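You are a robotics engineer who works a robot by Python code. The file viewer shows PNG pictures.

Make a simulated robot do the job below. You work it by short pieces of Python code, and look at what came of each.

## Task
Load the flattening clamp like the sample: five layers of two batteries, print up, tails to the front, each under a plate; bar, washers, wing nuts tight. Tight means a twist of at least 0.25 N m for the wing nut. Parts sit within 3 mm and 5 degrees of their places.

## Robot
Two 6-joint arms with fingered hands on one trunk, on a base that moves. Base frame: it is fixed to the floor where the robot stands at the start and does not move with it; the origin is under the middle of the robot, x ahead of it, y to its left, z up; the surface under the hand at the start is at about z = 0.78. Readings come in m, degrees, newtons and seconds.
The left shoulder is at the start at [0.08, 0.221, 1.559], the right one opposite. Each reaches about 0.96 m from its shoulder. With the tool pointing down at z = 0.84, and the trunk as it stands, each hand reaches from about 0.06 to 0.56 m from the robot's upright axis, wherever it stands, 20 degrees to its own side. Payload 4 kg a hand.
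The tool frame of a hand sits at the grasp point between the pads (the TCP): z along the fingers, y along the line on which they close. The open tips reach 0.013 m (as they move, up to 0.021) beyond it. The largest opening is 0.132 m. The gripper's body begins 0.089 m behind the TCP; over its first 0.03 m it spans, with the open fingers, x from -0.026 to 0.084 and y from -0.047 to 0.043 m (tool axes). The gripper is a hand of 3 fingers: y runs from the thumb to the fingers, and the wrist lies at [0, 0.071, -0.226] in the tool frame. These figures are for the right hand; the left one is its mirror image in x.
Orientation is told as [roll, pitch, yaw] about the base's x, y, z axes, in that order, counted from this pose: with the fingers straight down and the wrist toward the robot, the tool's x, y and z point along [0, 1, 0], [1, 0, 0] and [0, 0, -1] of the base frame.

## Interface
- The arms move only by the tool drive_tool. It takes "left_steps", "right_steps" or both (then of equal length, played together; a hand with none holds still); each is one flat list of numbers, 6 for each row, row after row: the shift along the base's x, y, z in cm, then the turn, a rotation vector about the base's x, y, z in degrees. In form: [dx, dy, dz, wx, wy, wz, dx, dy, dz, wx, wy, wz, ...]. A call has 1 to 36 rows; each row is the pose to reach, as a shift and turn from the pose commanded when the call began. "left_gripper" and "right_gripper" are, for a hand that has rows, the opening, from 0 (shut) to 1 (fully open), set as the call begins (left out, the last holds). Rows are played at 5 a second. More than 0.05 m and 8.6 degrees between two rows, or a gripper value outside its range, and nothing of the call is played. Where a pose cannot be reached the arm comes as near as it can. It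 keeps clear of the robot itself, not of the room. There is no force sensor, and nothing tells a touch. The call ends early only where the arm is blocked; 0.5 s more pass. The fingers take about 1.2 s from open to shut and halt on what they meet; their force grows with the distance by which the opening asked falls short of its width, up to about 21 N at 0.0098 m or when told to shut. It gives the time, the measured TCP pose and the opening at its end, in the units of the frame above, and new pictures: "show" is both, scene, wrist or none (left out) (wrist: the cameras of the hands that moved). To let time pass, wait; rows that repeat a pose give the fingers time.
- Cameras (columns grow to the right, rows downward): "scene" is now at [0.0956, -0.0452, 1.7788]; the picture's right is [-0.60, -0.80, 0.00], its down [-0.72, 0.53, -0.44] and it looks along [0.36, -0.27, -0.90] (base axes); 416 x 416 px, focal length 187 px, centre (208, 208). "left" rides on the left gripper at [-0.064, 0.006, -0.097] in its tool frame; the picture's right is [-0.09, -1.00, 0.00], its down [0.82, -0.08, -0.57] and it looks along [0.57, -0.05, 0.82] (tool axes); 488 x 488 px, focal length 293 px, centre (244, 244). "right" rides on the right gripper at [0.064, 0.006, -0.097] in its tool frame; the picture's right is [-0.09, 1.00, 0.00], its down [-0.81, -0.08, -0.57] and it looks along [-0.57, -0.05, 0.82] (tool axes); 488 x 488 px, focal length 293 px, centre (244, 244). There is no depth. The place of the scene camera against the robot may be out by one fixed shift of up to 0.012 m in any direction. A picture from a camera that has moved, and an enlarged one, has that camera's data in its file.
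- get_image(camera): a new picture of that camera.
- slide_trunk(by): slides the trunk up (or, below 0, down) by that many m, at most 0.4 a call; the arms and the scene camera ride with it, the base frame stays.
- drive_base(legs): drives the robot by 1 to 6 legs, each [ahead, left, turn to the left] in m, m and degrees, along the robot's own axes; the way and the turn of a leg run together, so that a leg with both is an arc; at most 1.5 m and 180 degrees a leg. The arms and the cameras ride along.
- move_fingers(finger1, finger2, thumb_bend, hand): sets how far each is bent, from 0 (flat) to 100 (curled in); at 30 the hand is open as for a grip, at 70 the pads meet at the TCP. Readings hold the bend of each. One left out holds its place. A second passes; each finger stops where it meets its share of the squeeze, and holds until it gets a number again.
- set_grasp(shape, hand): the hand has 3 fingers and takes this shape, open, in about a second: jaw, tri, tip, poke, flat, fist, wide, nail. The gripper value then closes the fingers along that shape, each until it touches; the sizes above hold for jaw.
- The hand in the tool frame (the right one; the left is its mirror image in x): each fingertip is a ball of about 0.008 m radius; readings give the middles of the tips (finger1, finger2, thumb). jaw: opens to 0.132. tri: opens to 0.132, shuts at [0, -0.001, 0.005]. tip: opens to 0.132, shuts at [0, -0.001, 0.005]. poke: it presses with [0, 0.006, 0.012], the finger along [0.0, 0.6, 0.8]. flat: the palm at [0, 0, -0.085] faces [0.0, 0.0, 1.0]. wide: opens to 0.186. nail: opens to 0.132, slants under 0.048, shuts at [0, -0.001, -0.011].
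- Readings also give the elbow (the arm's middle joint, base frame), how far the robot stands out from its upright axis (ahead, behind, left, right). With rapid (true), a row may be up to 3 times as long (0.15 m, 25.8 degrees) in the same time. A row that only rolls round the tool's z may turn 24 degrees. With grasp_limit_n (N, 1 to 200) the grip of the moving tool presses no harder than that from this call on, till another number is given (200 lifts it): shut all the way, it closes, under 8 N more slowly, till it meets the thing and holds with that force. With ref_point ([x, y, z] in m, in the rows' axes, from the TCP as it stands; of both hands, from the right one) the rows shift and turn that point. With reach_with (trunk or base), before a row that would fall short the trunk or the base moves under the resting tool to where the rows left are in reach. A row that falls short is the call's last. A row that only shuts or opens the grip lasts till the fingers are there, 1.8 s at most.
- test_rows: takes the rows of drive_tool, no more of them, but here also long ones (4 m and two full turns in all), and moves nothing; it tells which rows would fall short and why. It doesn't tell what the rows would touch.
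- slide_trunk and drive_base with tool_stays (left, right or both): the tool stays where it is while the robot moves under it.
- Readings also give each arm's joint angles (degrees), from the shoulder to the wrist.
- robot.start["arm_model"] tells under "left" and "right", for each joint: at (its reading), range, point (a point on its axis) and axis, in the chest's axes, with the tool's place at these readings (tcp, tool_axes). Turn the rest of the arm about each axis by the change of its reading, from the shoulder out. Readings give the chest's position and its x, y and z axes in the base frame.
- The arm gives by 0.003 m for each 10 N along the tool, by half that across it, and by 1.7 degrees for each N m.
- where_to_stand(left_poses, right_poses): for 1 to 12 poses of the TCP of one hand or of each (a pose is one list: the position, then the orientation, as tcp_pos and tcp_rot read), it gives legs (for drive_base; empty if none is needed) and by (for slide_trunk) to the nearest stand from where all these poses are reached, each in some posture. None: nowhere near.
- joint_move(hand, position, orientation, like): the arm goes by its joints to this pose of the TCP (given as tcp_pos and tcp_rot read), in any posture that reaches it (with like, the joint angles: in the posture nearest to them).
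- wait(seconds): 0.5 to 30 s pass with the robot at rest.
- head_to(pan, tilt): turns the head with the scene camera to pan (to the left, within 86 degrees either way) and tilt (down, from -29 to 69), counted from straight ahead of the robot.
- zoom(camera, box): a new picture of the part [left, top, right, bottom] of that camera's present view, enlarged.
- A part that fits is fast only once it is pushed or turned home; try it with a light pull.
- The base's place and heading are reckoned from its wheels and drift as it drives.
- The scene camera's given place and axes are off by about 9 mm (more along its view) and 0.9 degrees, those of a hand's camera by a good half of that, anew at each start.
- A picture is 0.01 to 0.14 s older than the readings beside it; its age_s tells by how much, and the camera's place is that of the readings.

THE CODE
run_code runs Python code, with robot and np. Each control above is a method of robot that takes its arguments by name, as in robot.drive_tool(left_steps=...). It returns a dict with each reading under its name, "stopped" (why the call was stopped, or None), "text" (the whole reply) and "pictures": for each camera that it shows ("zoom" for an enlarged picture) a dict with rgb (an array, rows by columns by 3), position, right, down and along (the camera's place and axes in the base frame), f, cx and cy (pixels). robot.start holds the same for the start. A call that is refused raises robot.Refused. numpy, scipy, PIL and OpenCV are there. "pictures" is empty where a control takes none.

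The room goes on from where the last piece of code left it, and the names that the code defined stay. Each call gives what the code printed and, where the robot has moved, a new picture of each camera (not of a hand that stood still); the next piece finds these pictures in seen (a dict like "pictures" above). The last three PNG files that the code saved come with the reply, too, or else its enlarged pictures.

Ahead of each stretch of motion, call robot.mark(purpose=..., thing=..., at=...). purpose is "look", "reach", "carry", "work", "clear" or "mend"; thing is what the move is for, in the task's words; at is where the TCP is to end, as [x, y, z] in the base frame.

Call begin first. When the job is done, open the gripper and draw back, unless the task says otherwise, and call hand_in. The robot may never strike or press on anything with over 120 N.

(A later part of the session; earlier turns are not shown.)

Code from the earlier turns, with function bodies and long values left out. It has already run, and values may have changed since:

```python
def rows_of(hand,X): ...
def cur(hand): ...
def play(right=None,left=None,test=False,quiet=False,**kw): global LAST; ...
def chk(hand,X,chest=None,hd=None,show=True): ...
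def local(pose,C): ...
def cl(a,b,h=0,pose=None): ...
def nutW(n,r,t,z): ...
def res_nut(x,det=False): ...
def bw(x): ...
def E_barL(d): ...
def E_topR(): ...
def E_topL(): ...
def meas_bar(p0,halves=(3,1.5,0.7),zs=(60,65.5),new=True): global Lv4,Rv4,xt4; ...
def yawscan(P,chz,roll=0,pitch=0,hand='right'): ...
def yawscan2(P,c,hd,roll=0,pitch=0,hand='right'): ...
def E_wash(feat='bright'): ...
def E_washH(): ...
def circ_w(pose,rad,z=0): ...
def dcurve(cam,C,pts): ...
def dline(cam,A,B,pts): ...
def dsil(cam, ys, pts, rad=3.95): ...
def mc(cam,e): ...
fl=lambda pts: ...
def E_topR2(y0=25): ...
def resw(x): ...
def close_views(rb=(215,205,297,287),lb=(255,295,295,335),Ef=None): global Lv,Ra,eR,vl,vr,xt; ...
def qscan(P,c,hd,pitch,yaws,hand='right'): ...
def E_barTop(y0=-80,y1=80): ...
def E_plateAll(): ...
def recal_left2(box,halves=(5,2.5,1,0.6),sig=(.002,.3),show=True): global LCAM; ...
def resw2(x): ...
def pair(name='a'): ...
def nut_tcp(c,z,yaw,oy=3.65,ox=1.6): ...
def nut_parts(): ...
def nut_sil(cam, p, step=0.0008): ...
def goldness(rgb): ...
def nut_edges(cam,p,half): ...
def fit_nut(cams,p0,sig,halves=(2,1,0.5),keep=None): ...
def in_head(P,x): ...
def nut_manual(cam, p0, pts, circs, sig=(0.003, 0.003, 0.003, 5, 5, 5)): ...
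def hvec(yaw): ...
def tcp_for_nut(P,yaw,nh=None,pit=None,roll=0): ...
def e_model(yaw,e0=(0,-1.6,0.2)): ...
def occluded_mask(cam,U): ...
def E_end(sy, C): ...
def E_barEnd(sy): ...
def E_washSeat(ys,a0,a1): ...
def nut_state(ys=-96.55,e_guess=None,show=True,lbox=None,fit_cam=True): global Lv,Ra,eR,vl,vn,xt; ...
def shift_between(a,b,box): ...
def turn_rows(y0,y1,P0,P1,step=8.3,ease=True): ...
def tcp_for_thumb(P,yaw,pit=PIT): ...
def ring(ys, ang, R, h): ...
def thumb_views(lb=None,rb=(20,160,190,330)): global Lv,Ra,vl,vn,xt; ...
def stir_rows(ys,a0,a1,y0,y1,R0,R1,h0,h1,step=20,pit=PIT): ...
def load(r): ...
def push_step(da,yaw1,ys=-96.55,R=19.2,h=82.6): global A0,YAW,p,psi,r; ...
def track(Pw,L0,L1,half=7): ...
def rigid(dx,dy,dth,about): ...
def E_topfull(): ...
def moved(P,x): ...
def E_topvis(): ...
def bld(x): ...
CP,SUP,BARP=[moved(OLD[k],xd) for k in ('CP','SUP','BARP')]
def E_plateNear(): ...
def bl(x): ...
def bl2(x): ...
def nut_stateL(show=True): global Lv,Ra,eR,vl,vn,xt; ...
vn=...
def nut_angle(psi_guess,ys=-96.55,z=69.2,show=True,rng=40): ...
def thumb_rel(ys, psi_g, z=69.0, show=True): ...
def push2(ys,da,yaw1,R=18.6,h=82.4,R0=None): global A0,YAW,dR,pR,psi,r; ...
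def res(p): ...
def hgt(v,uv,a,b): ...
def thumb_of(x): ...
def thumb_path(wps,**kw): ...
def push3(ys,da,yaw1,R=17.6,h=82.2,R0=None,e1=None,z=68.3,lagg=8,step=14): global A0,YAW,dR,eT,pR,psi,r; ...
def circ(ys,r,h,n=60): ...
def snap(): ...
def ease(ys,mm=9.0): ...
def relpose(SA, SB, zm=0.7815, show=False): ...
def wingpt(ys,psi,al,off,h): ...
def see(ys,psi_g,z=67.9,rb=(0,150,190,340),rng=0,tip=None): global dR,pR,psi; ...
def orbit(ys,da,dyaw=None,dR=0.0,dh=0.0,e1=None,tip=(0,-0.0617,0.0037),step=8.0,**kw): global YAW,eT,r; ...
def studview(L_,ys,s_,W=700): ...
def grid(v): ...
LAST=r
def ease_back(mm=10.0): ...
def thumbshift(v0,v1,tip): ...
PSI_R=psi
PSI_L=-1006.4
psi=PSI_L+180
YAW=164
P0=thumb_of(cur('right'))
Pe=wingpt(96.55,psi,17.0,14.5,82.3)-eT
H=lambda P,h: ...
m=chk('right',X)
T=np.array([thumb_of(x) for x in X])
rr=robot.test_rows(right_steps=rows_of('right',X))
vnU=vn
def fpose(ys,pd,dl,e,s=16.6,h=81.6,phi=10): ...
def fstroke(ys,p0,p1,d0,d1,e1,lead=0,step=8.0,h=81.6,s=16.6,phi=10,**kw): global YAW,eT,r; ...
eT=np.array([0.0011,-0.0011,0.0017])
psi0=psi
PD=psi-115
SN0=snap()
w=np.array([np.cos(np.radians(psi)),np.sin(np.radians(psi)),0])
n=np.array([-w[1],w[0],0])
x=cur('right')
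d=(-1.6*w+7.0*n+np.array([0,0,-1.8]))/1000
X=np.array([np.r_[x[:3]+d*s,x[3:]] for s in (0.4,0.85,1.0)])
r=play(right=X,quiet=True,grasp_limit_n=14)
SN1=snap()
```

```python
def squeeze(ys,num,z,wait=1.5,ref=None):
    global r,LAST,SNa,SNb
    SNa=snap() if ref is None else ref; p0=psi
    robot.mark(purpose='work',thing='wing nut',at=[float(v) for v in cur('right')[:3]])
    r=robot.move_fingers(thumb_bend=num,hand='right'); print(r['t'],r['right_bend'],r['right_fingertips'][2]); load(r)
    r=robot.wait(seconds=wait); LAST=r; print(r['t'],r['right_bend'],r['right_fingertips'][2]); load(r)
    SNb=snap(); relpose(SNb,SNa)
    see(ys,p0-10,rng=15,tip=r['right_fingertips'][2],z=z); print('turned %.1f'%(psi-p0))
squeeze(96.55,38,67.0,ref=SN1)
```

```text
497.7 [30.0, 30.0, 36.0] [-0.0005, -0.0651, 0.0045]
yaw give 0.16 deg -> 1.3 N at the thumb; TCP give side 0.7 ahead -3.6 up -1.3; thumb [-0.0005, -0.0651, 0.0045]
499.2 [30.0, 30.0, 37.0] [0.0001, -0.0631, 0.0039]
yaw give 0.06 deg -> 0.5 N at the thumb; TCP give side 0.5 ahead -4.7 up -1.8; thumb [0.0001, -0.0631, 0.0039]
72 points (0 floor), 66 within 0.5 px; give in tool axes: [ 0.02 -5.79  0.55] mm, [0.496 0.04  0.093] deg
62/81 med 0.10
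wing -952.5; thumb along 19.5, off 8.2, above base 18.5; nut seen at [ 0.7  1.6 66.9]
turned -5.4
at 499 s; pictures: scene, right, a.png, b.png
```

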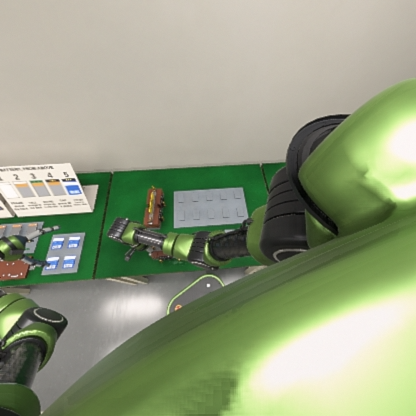

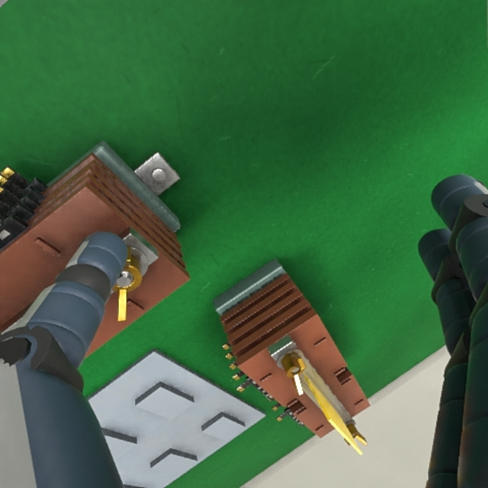

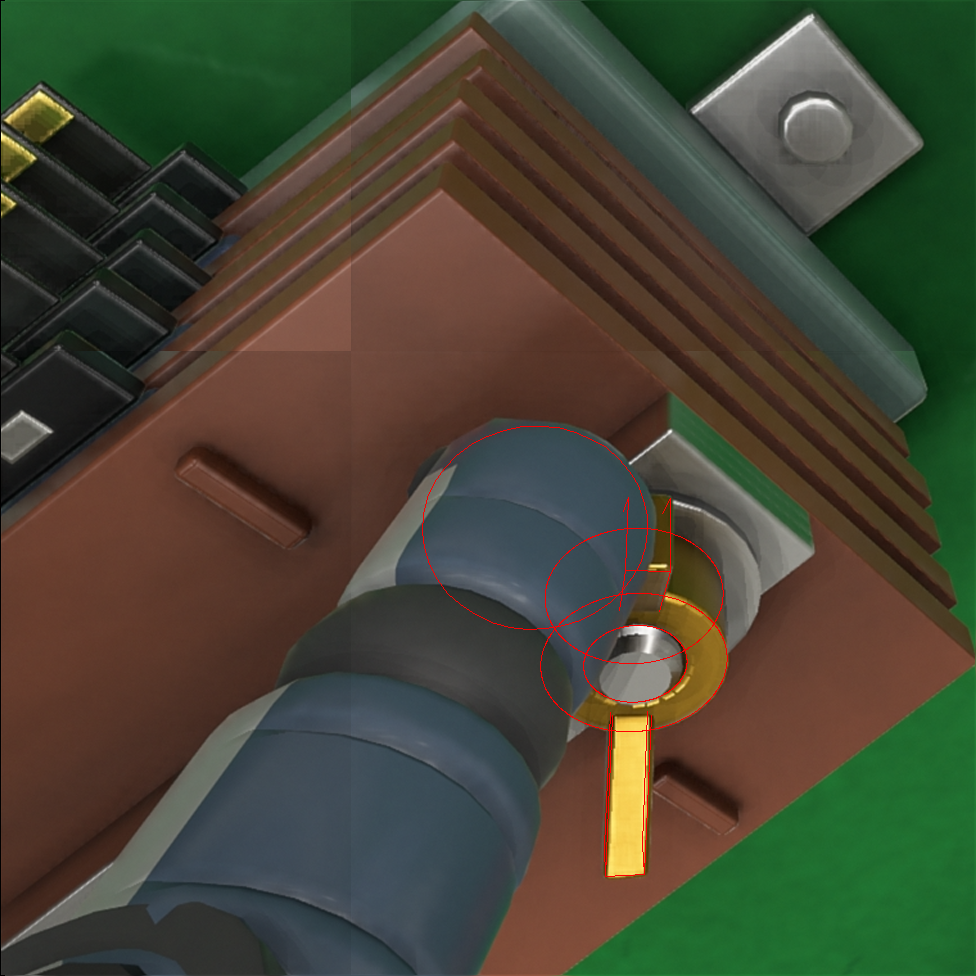

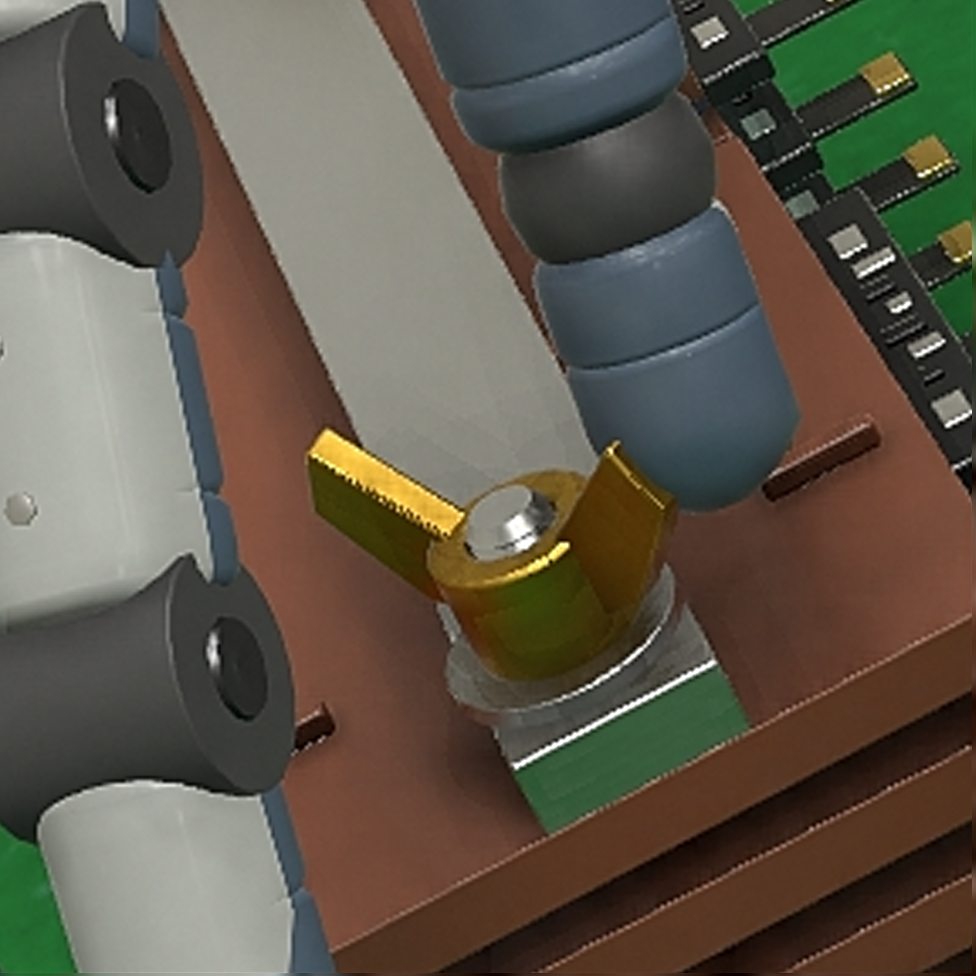

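```python
p0=psi; r=robot.wait(seconds=1.5); LAST=r; print(r['t'],r['right_bend'],r['right_fingertips'][2]); load(r)
SNc=snap(); relpose(SNc,SNb); see(96.55,p0-3,rng=10,tip=r['right_fingertips'][2],z=66.9); print('turned %.1f'%(psi-p0))
```

```text
500.7 [30.0, 30.0, 37.0] [0.0001, -0.0631, 0.0039]
yaw give 0.06 deg -> 0.5 N at the thumb; TCP give side 0.4 ahead -4.7 up -1.8; thumb [0.0001, -0.0631, 0.0039]
848 points (0 floor), 757 within 0.5 px; give in tool axes: [ 0.01  0.06 -0.01] mm, [-0.015 -0.008  0.001] deg
62/81 med 0.08
wing -952.6; thumb along 19.5, off 8.1, above base 18.6; nut seen at [ 0.7  1.5 66.8]
turned -0.0
at 501 s; pictures: scene, a.png, b.png
```

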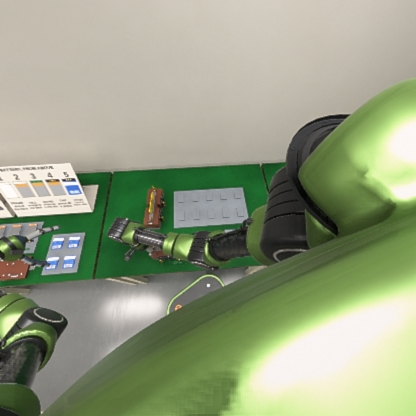

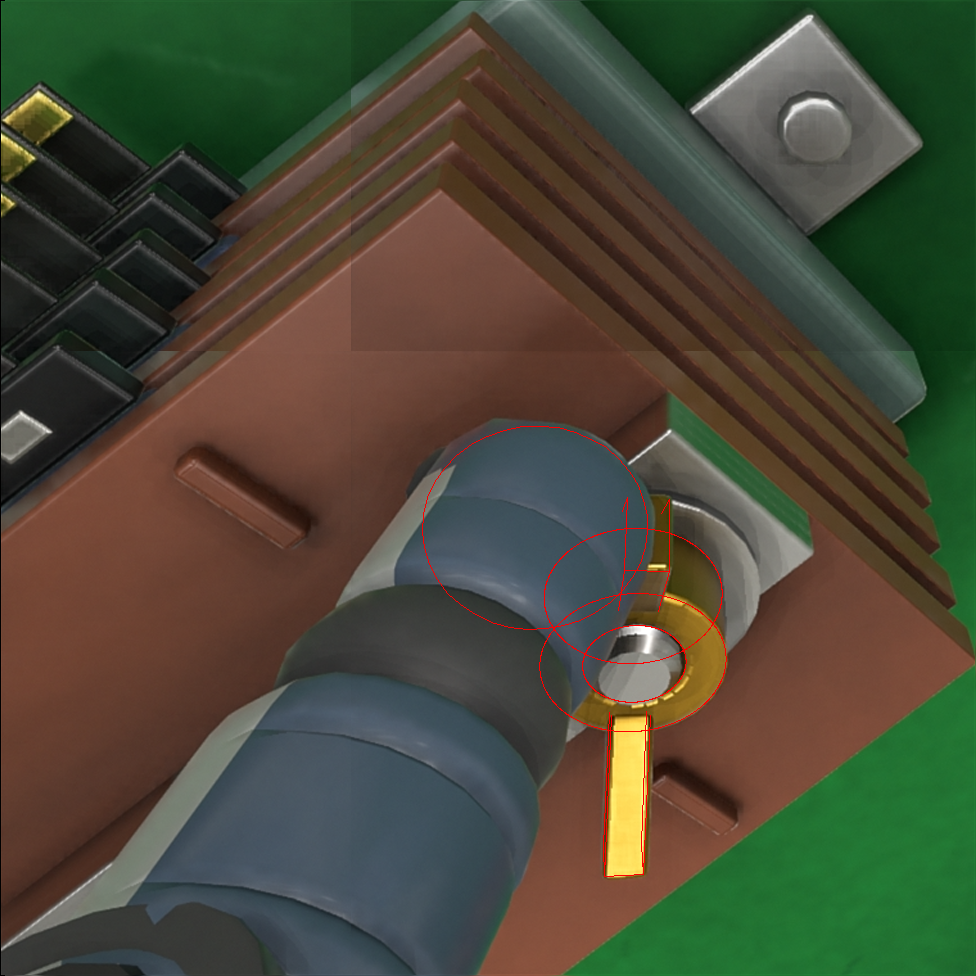

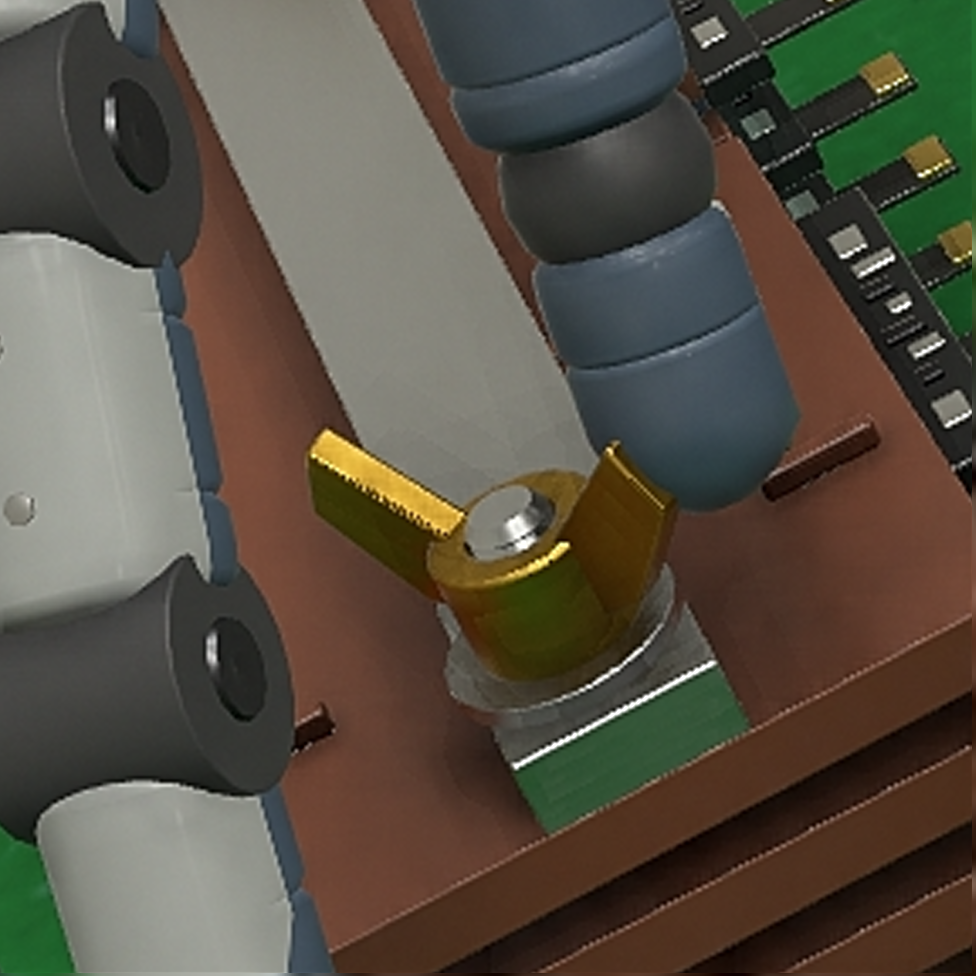

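```python
psi0=psi; PD=psi-60
X0=fpose(96.55,psi,-1.0,eT,s=15.0,h=81.2); x=cur('right'); print((X0-x).round(4))
e0=eT.copy(); e1=np.array([1.6,-0.1,2.0])/1000
X=[x+(X0-x)*t for t in (0.15,0.6,1.0)]
for t,dl in zip(np.r_[0.03,0.1,np.linspace(0.22,0.94,7),1.0],[3,6]+[8]*8): X.append(fpose(96.55,psi-60*t,dl,e0+(e1-e0)*t,s=15.0,h=81.2))
X=np.array(X); m=chk('right',X); assert min(m)>=4
robot.mark(purpose='work',thing='wing nut',at=[float(v) for v in X[-1][:3]])
r=play(right=X,quiet=True,right_gripper=1.0,grasp_limit_n=16); eT=e1; YAW=X[-1][5]; print(r['right_bend']); load(r)
see(96.55,PD,z=66.8,rng=20,tip=r['right_fingertips'][2]); print('turned',psi-psi0,'lag',psi-PD,'yaw',YAW)
```

```text
[  0.0113  -0.007   -0.0004   0.       0.     -10.3966]
right [14, 14, 14, 14, 15, 16, 17, 18, 19, 20, 21, 23, 24] last q [-29  14   0  69  18 -91  66]
[30.0, 30.0, 24.0]
yaw give 2.26 deg -> 18.2 N at the thumb; TCP give side -5.0 ahead -9.6 up -1.5; thumb [0.0001, -0.0805, 0.0013]
9/29 med 0.49
wing -987.7; thumb along 11.3, off 10.9, above base 17.9; nut seen at [ 1.3  3.4 66.8]
turned -35.16288224344885 lag 24.83711775655115 yaw -12.557633612998416
at 504 s; pictures: scene, right, a.png, b.png
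```

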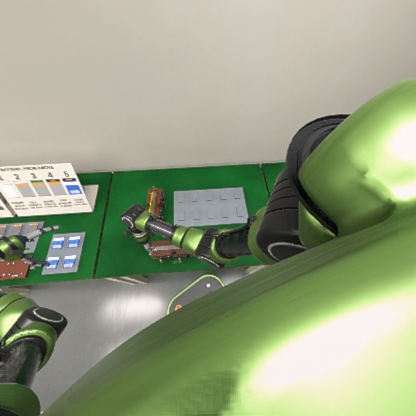

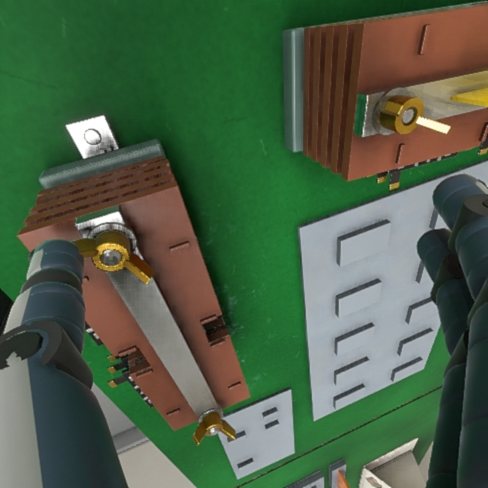

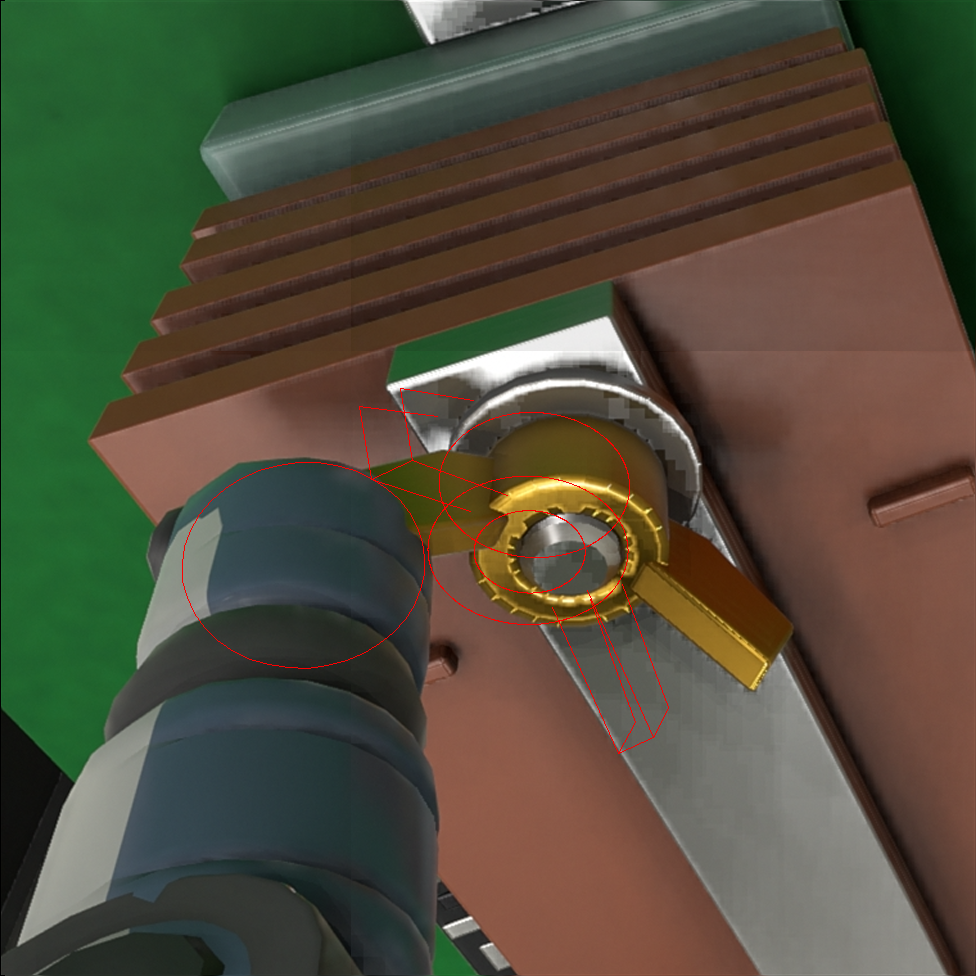

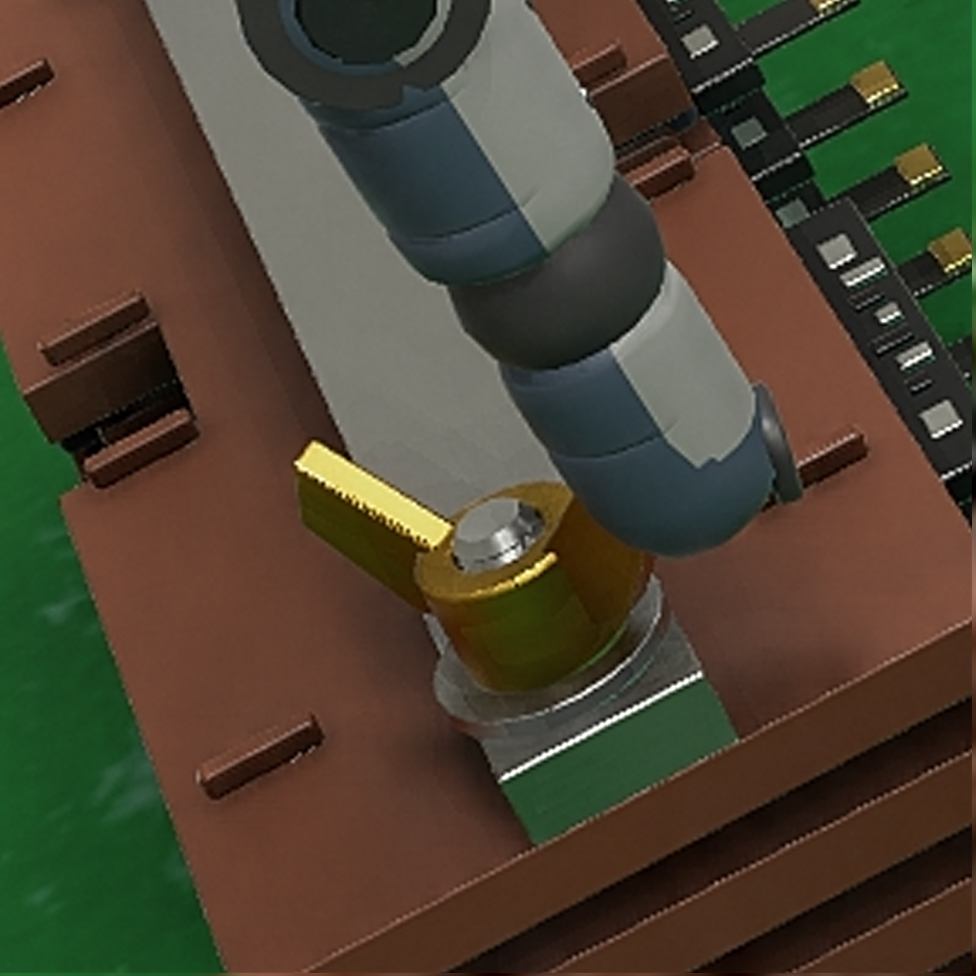

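```python
SN0=snap(); xl=cur('right'); rl=LAST
see(96.55,-953,z=66.8,rng=5,tip=r['right_fingertips'][2])
hx,hy=hvec(xl[5]); print('cmd',xl.round(4),'read',rl['right_tcp_pos'],rl['right_tcp_rot'])
Tc=thumb_of(xl)+eT; w=np.array([np.cos(np.radians(psi)),np.sin(np.radians(psi)),0]); n=np.array([-w[1],w[0],0]); d=(Tc-cl(0,96.55,66.8))*1000
print('aimed thumb: along %.1f off %.1f h %.1f'%(d@w,d@n,d[2]))
```

```text
103/109 med 0.04
wing -951.9; thumb along 18.6, off 3.3, above base 17.8; nut seen at [ 4.1  2.  66.8]
cmd [  0.3966   0.0145   0.9093   0.     -20.     -12.5576] read [0.3861, 0.0117, 0.9078] [-1.3, -18.5, -10.3]
aimed thumb: along 9.4 off -13.5 h 16.0
at 504 s; pictures: a.png, b.png
```

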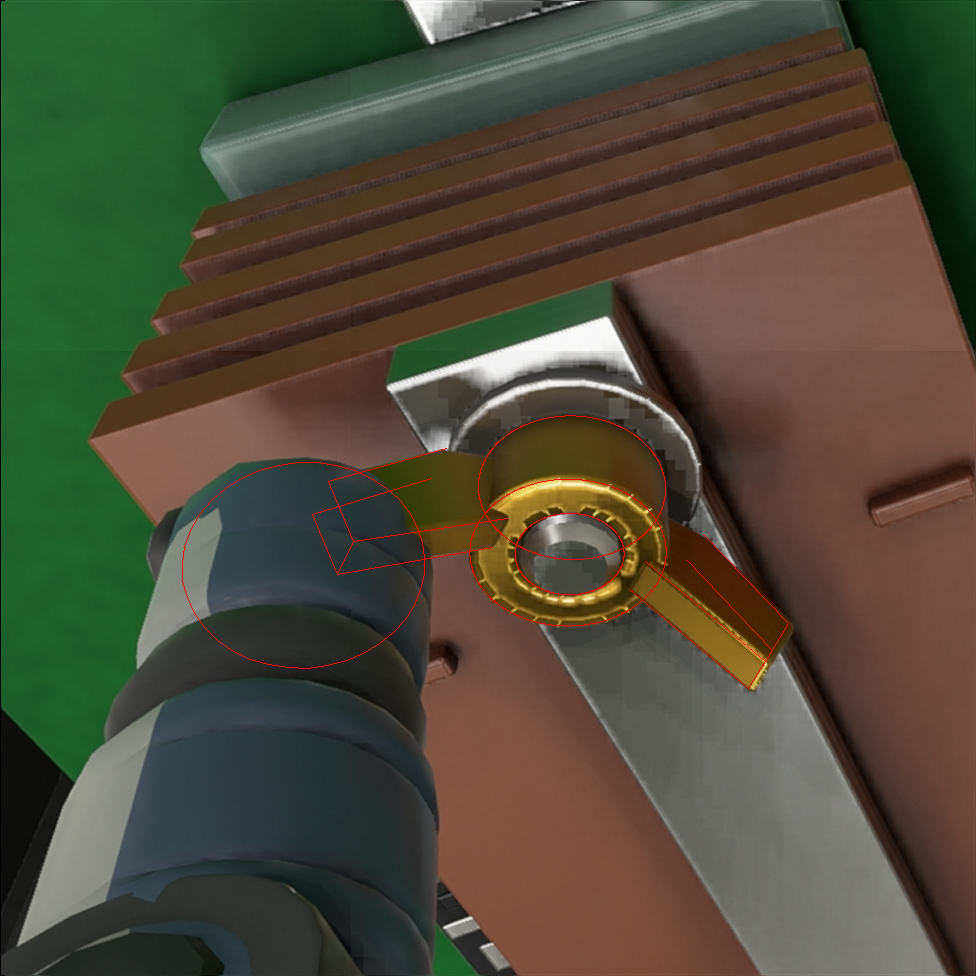

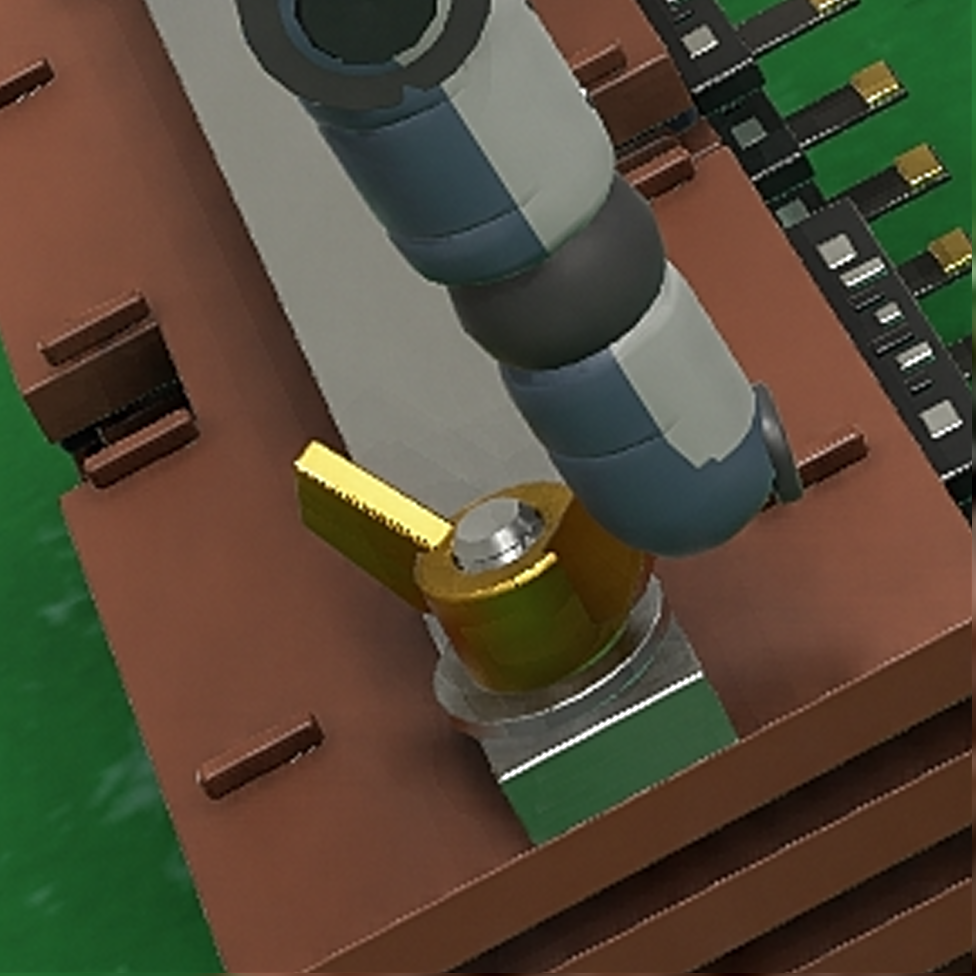

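```python
PSI_L=psi-180; x=cur('right'); P0=thumb_of(x)
P1=wingpt(96.55,psi,18.5,11.0,82.5)-eT; P2=wingpt(96.55,psi,19.5,17.0,87)-eT
X=thumb_path([(P1,-20,x[5]),(P2,-20,x[5])],v=0.009,w=8); print(len(X))
robot.mark(purpose='clear',thing='wing nut',at=[float(v) for v in X[-1][:3]])
r=play(right=X,quiet=True); load(r); see(96.55,psi,z=66.8,rng=5,tip=r['right_fingertips'][2]); PSI_L=psi-180
```

```text
6
yaw give 0.16 deg -> 1.3 N at the thumb; TCP give side 0.2 ahead 1.2 up -1.0; thumb [0.0, -0.0727, 0.0058]
113/134 med 0.09
wing -951.8; thumb along 18.6, off 14.0, above base 19.0; nut seen at [-1.3 -0.7 66.4]
at 506 s; pictures: scene, right, a.png, b.png
```

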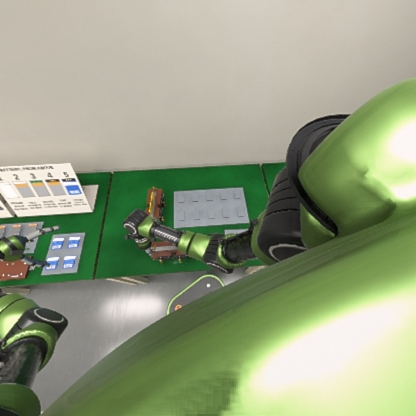

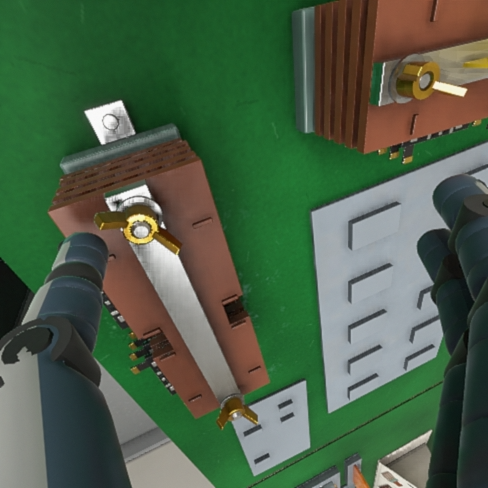

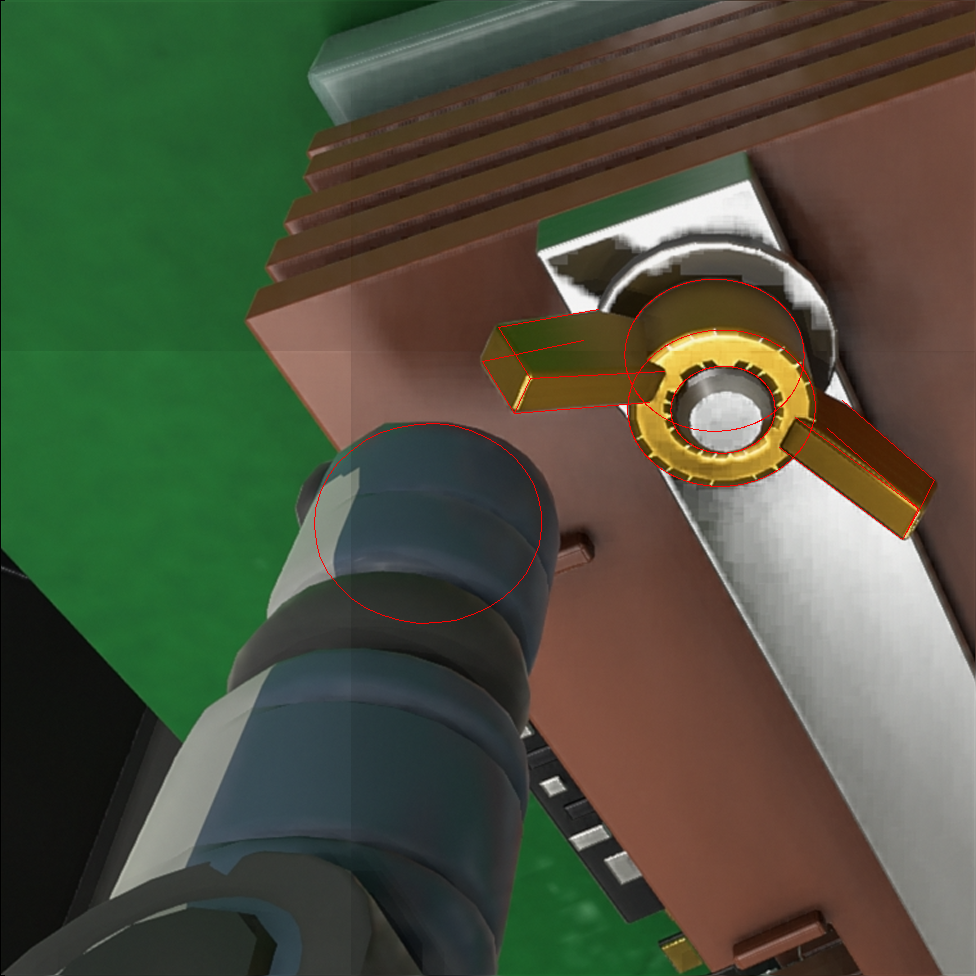

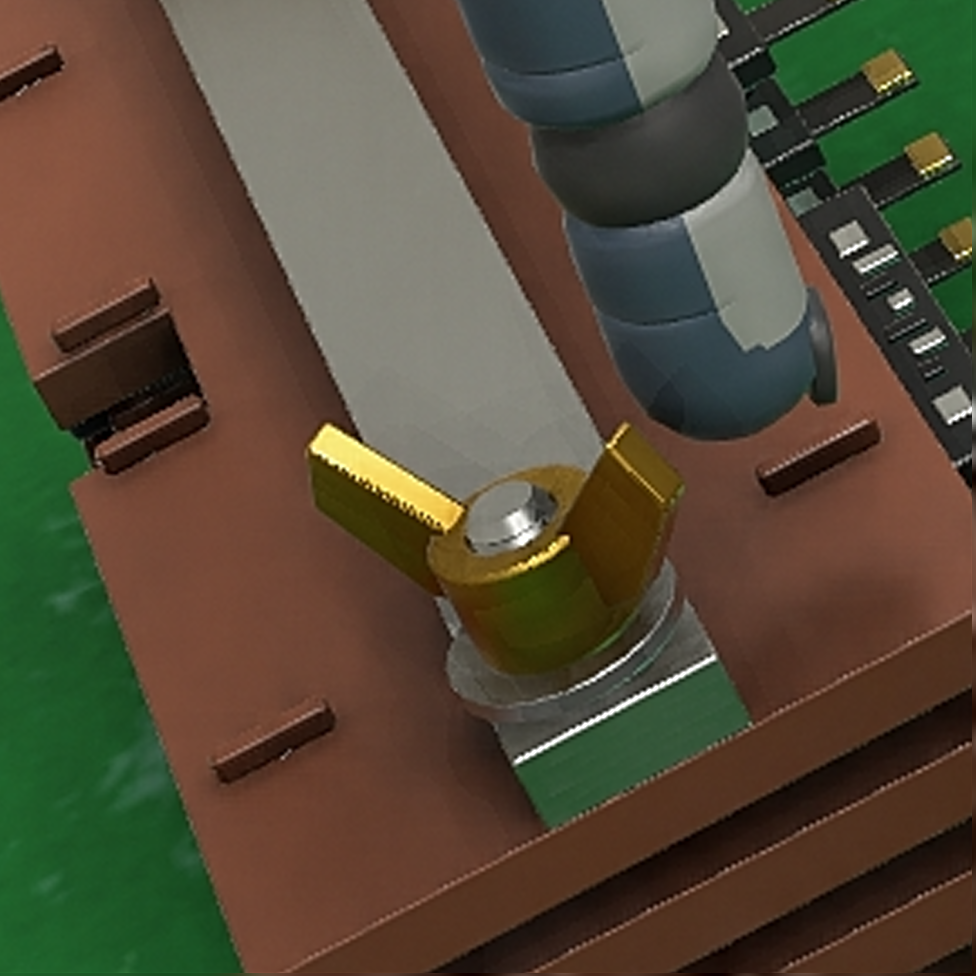

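```python
psi=PSI_R+180; eT=np.array([0.0031,0.0024,0.0022]); YAW=-33
P0=thumb_of(cur('right')); Pe=wingpt(-96.55,psi,17.0,14.5,81.0)-eT
X=thumb_path([(H(P0*0.92+Pe*0.08,103),-20,-14),(H(P0*0.5+Pe*0.5,110),-20,-23),(H(P0*0.03+Pe*0.97,102),-20,-32),(Pe,-20,YAW)],v=0.03,w=8,slow_end=0.006,vs=0.007)
print(len(X)); m=chk('right',X); assert min(m)>=4
T=np.array([thumb_of(x) for x in X]); print(np.c_[np.array([local(CP,t) for t in T])*1000,X[:,5]].round(0))
robot.mark(purpose='reach',thing='wing nut',at=[float(v) for v in X[-1][:3]])
r=play(right=X,quiet=True); load(r); print(r['right_bend']); see(-96.55,psi,z=66.8,tip=r['right_fingertips'][2])
```

```text
11
right [21, 18, 17, 17, 17, 17, 18, 19, 21, 22, 22] last q [ -8 -18   0 103  18 -93  66]
[[ -27.   94.   94.  -13.]
 [ -27.   71.  105.  -15.]
 [ -27.   42.  108.  -18.]
 [ -26.   12.  110.  -22.]
 [ -26.  -18.  110.  -25.]
 [ -26.  -47.  109.  -27.]
 [ -25.  -77.  106.  -30.]
 [ -25.  -96.   99.  -32.]
 [ -25.  -99.   88.  -33.]
 [ -25. -100.   81.  -33.]
 [ -25. -100.   79.  -33.]]
yaw give 0.30 deg -> 2.4 N at the thumb; TCP give side 0.4 ahead 1.2 up 0.5; thumb [-0.0003, -0.0746, 0.0033]
[30.0, 30.0, 30.0]
100/134 med 0.12
wing -943.3; thumb along 16.3, off 13.9, above base 15.0; nut seen at [-3.2 -2.3 66.4]
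at 509 s; pictures: scene, right, a.png, b.png
```

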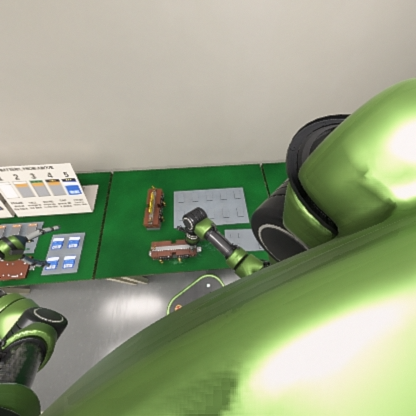

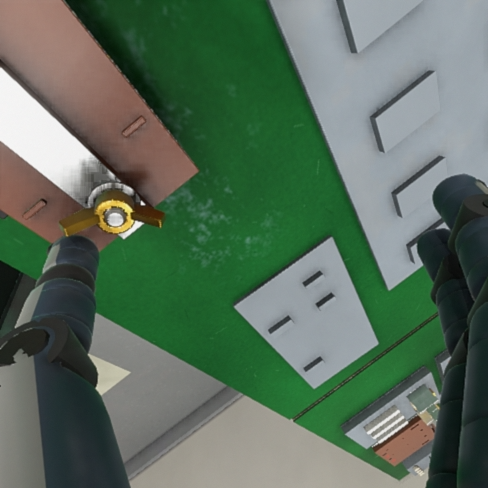

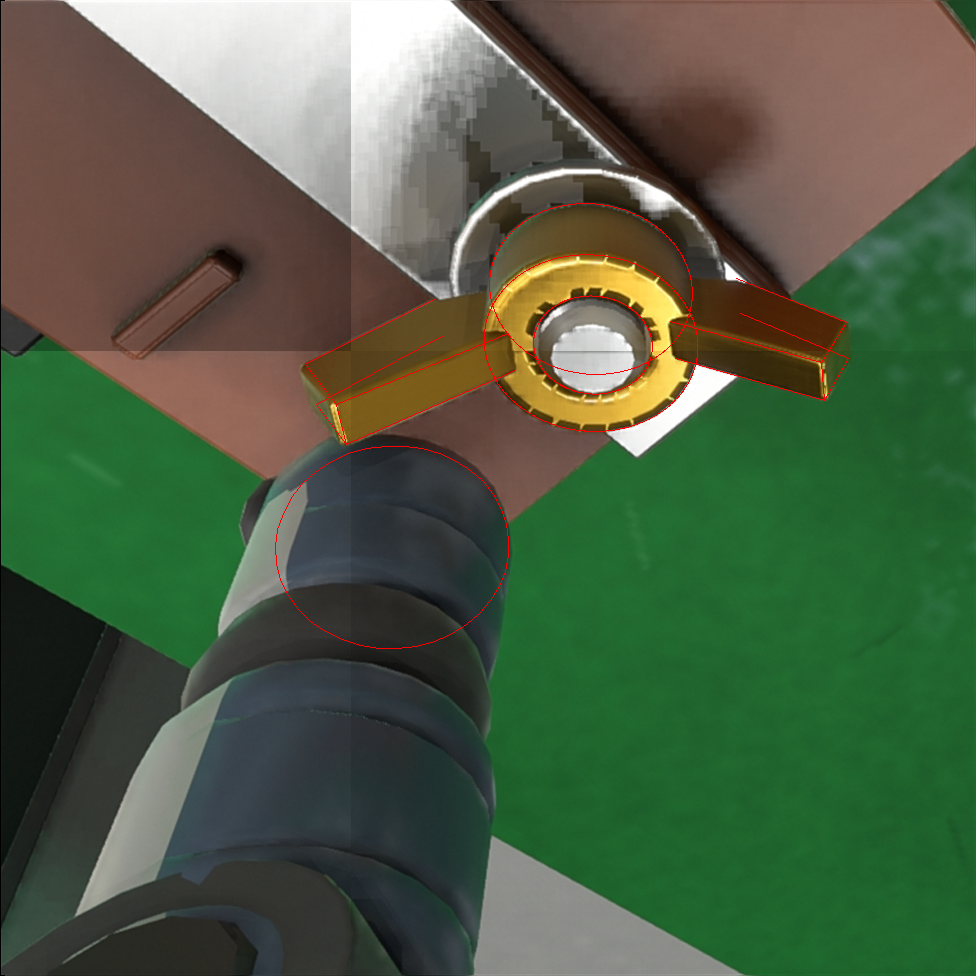

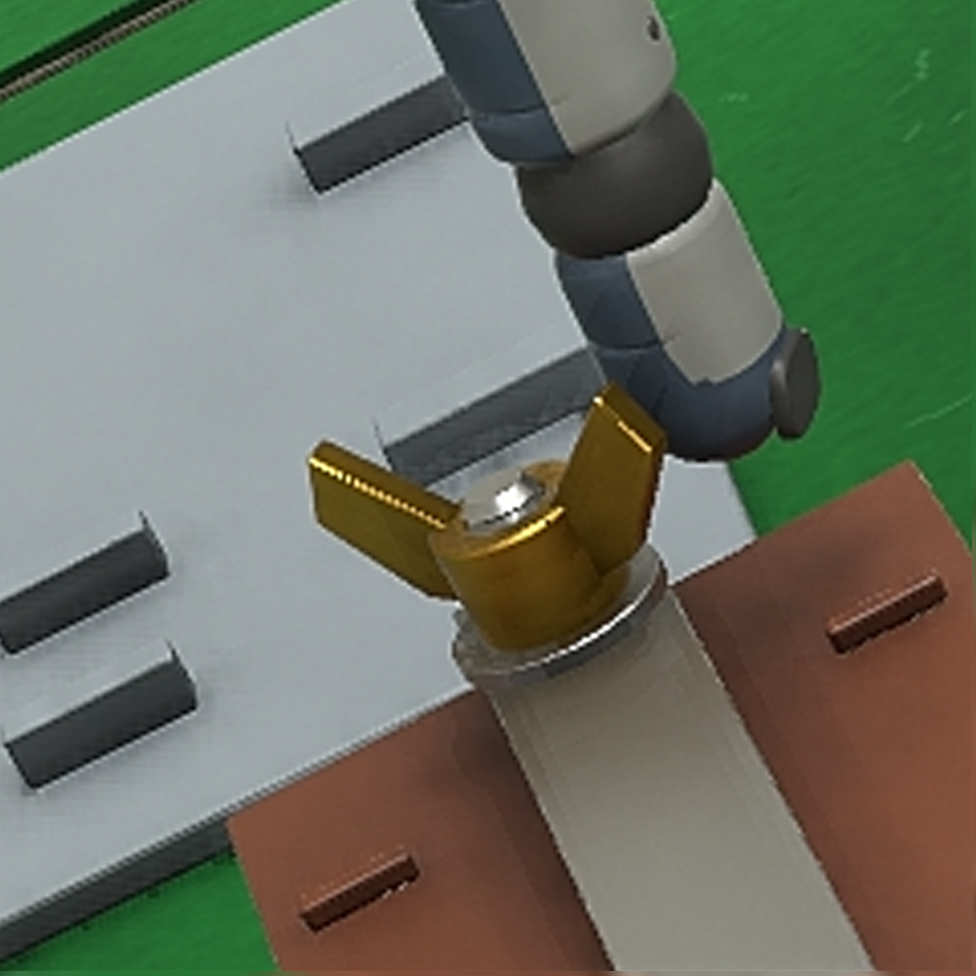

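```python
SN0=snap(); psi0=psi; x=cur('right')
w=np.array([np.cos(np.radians(psi)),np.sin(np.radians(psi)),0]); n=np.array([-w[1],w[0],0])
X=np.array([np.r_[x[:3]+(-n*s-(0.8*w+np.array([0,0,1.0]))*min(1,s/4))/1000,x[3:]] for s in (3,7,11,14.5,17.5,19)])
robot.mark(purpose='work',thing='wing nut',at=[float(v) for v in X[-1][:3]])
r=play(right=X,quiet=True); load(r); print(r['right_tcp_rot'],r['right_bend'])
see(-96.55,psi0-15,z=66.8,rng=20,tip=r['right_fingertips'][2]); print('turned %.1f'%(psi-psi0))
SN1=snap()
try: relpose(SN1,SN0)
except Exception as e: print(e)
```

```text
yaw give 2.30 deg -> 18.5 N at the thumb; TCP give side -7.7 ahead -1.1 up -0.4; thumb [-0.0008, -0.0766, 0.0023]
[-1.4, -19.5, -30.7] [30.0, 30.0, 28.0]
99/127 med 0.16
wing -943.7; thumb along 18.6, off 6.9, above base 14.8; nut seen at [ 0.3  0.3 66.1]
turned -0.4
29 points (2 floor), 23 within 0.5 px; give in tool axes: [-8.13 -2.57 -0.15] mm, [ 0.8   -0.639 -1.862] deg
at 510 s; pictures: scene, right, a.png, b.png
```

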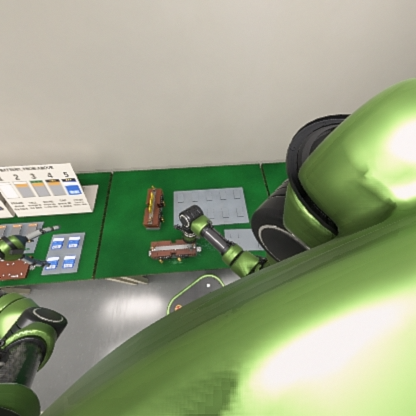

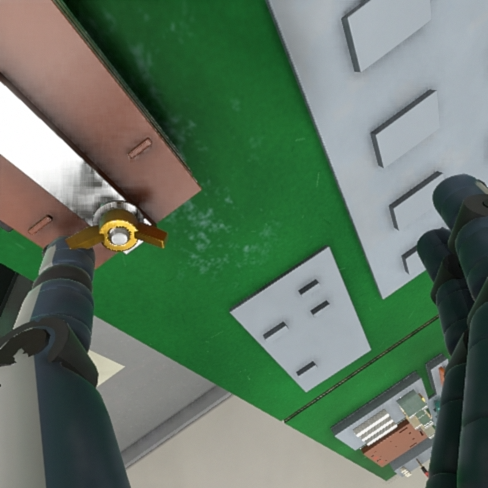

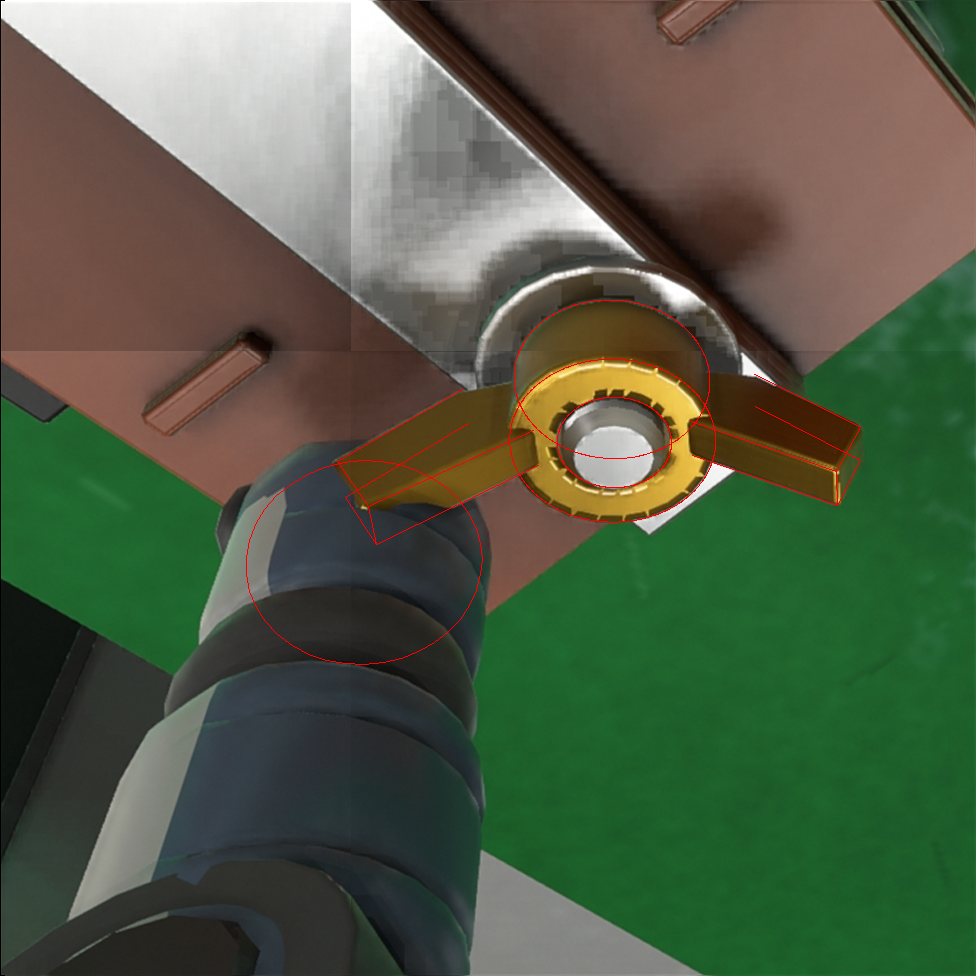

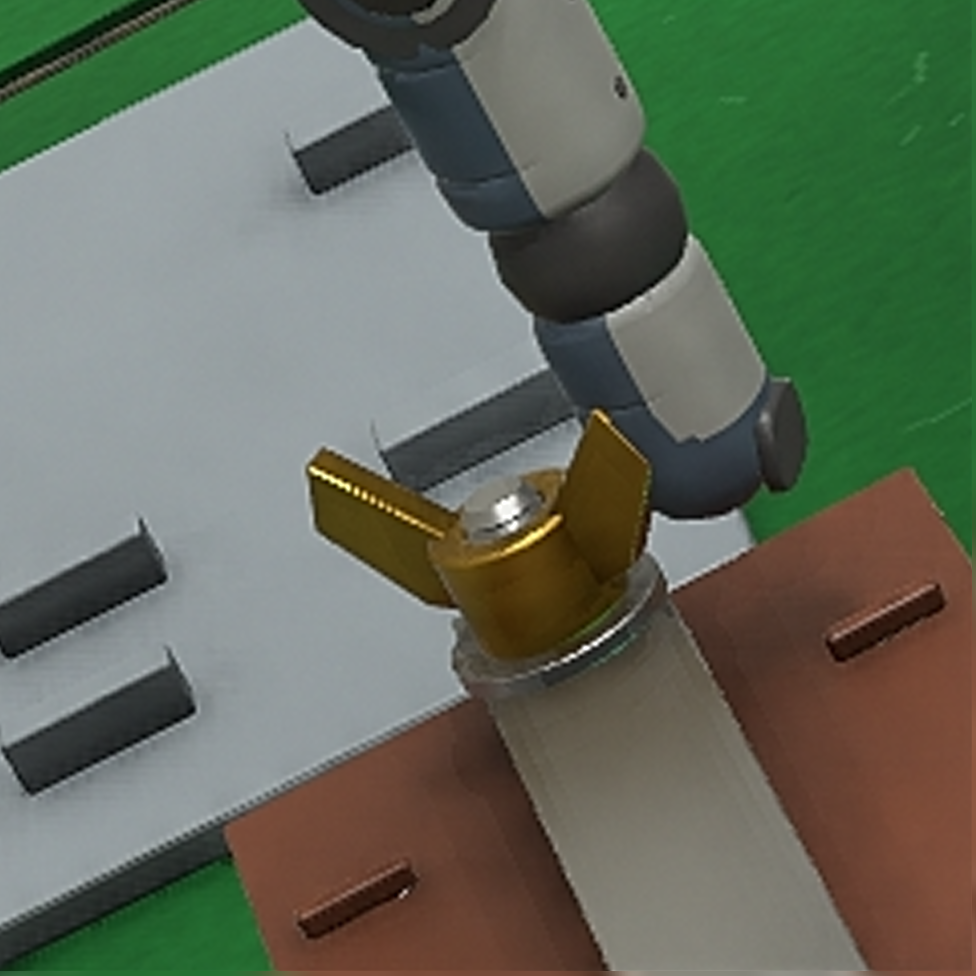

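```python
psi1=psi; x=cur('right')
X=np.array([np.r_[x[:3]+(-n*6.0-1.8*w)*s/1000,x[3:]] for s in (0.4,0.8,1.0)])
robot.mark(purpose='work',thing='wing nut',at=[float(v) for v in X[-1][:3]])
r=play(right=X,quiet=True); load(r); print(r['right_tcp_rot'],r['right_bend'])
see(-96.55,psi1-5,z=66.8,rng=10,tip=r['right_fingertips'][2]); print('turned %.1f'%(psi-psi1))
```

```text
yaw give 3.30 deg -> 26.6 N at the thumb; TCP give side -10.8 ahead -3.9 up -0.9; thumb [0.0001, -0.078, 0.0034]
[-1.8, -19.1, -29.7] [30.0, 30.0, 26.0]
108/122 med 0.08
wing -943.3; thumb along 19.1, off 5.4, above base 13.4; nut seen at [ 1.7  1.8 66.3]
turned 0.4
at 512 s; pictures: scene, a.png, b.png
```

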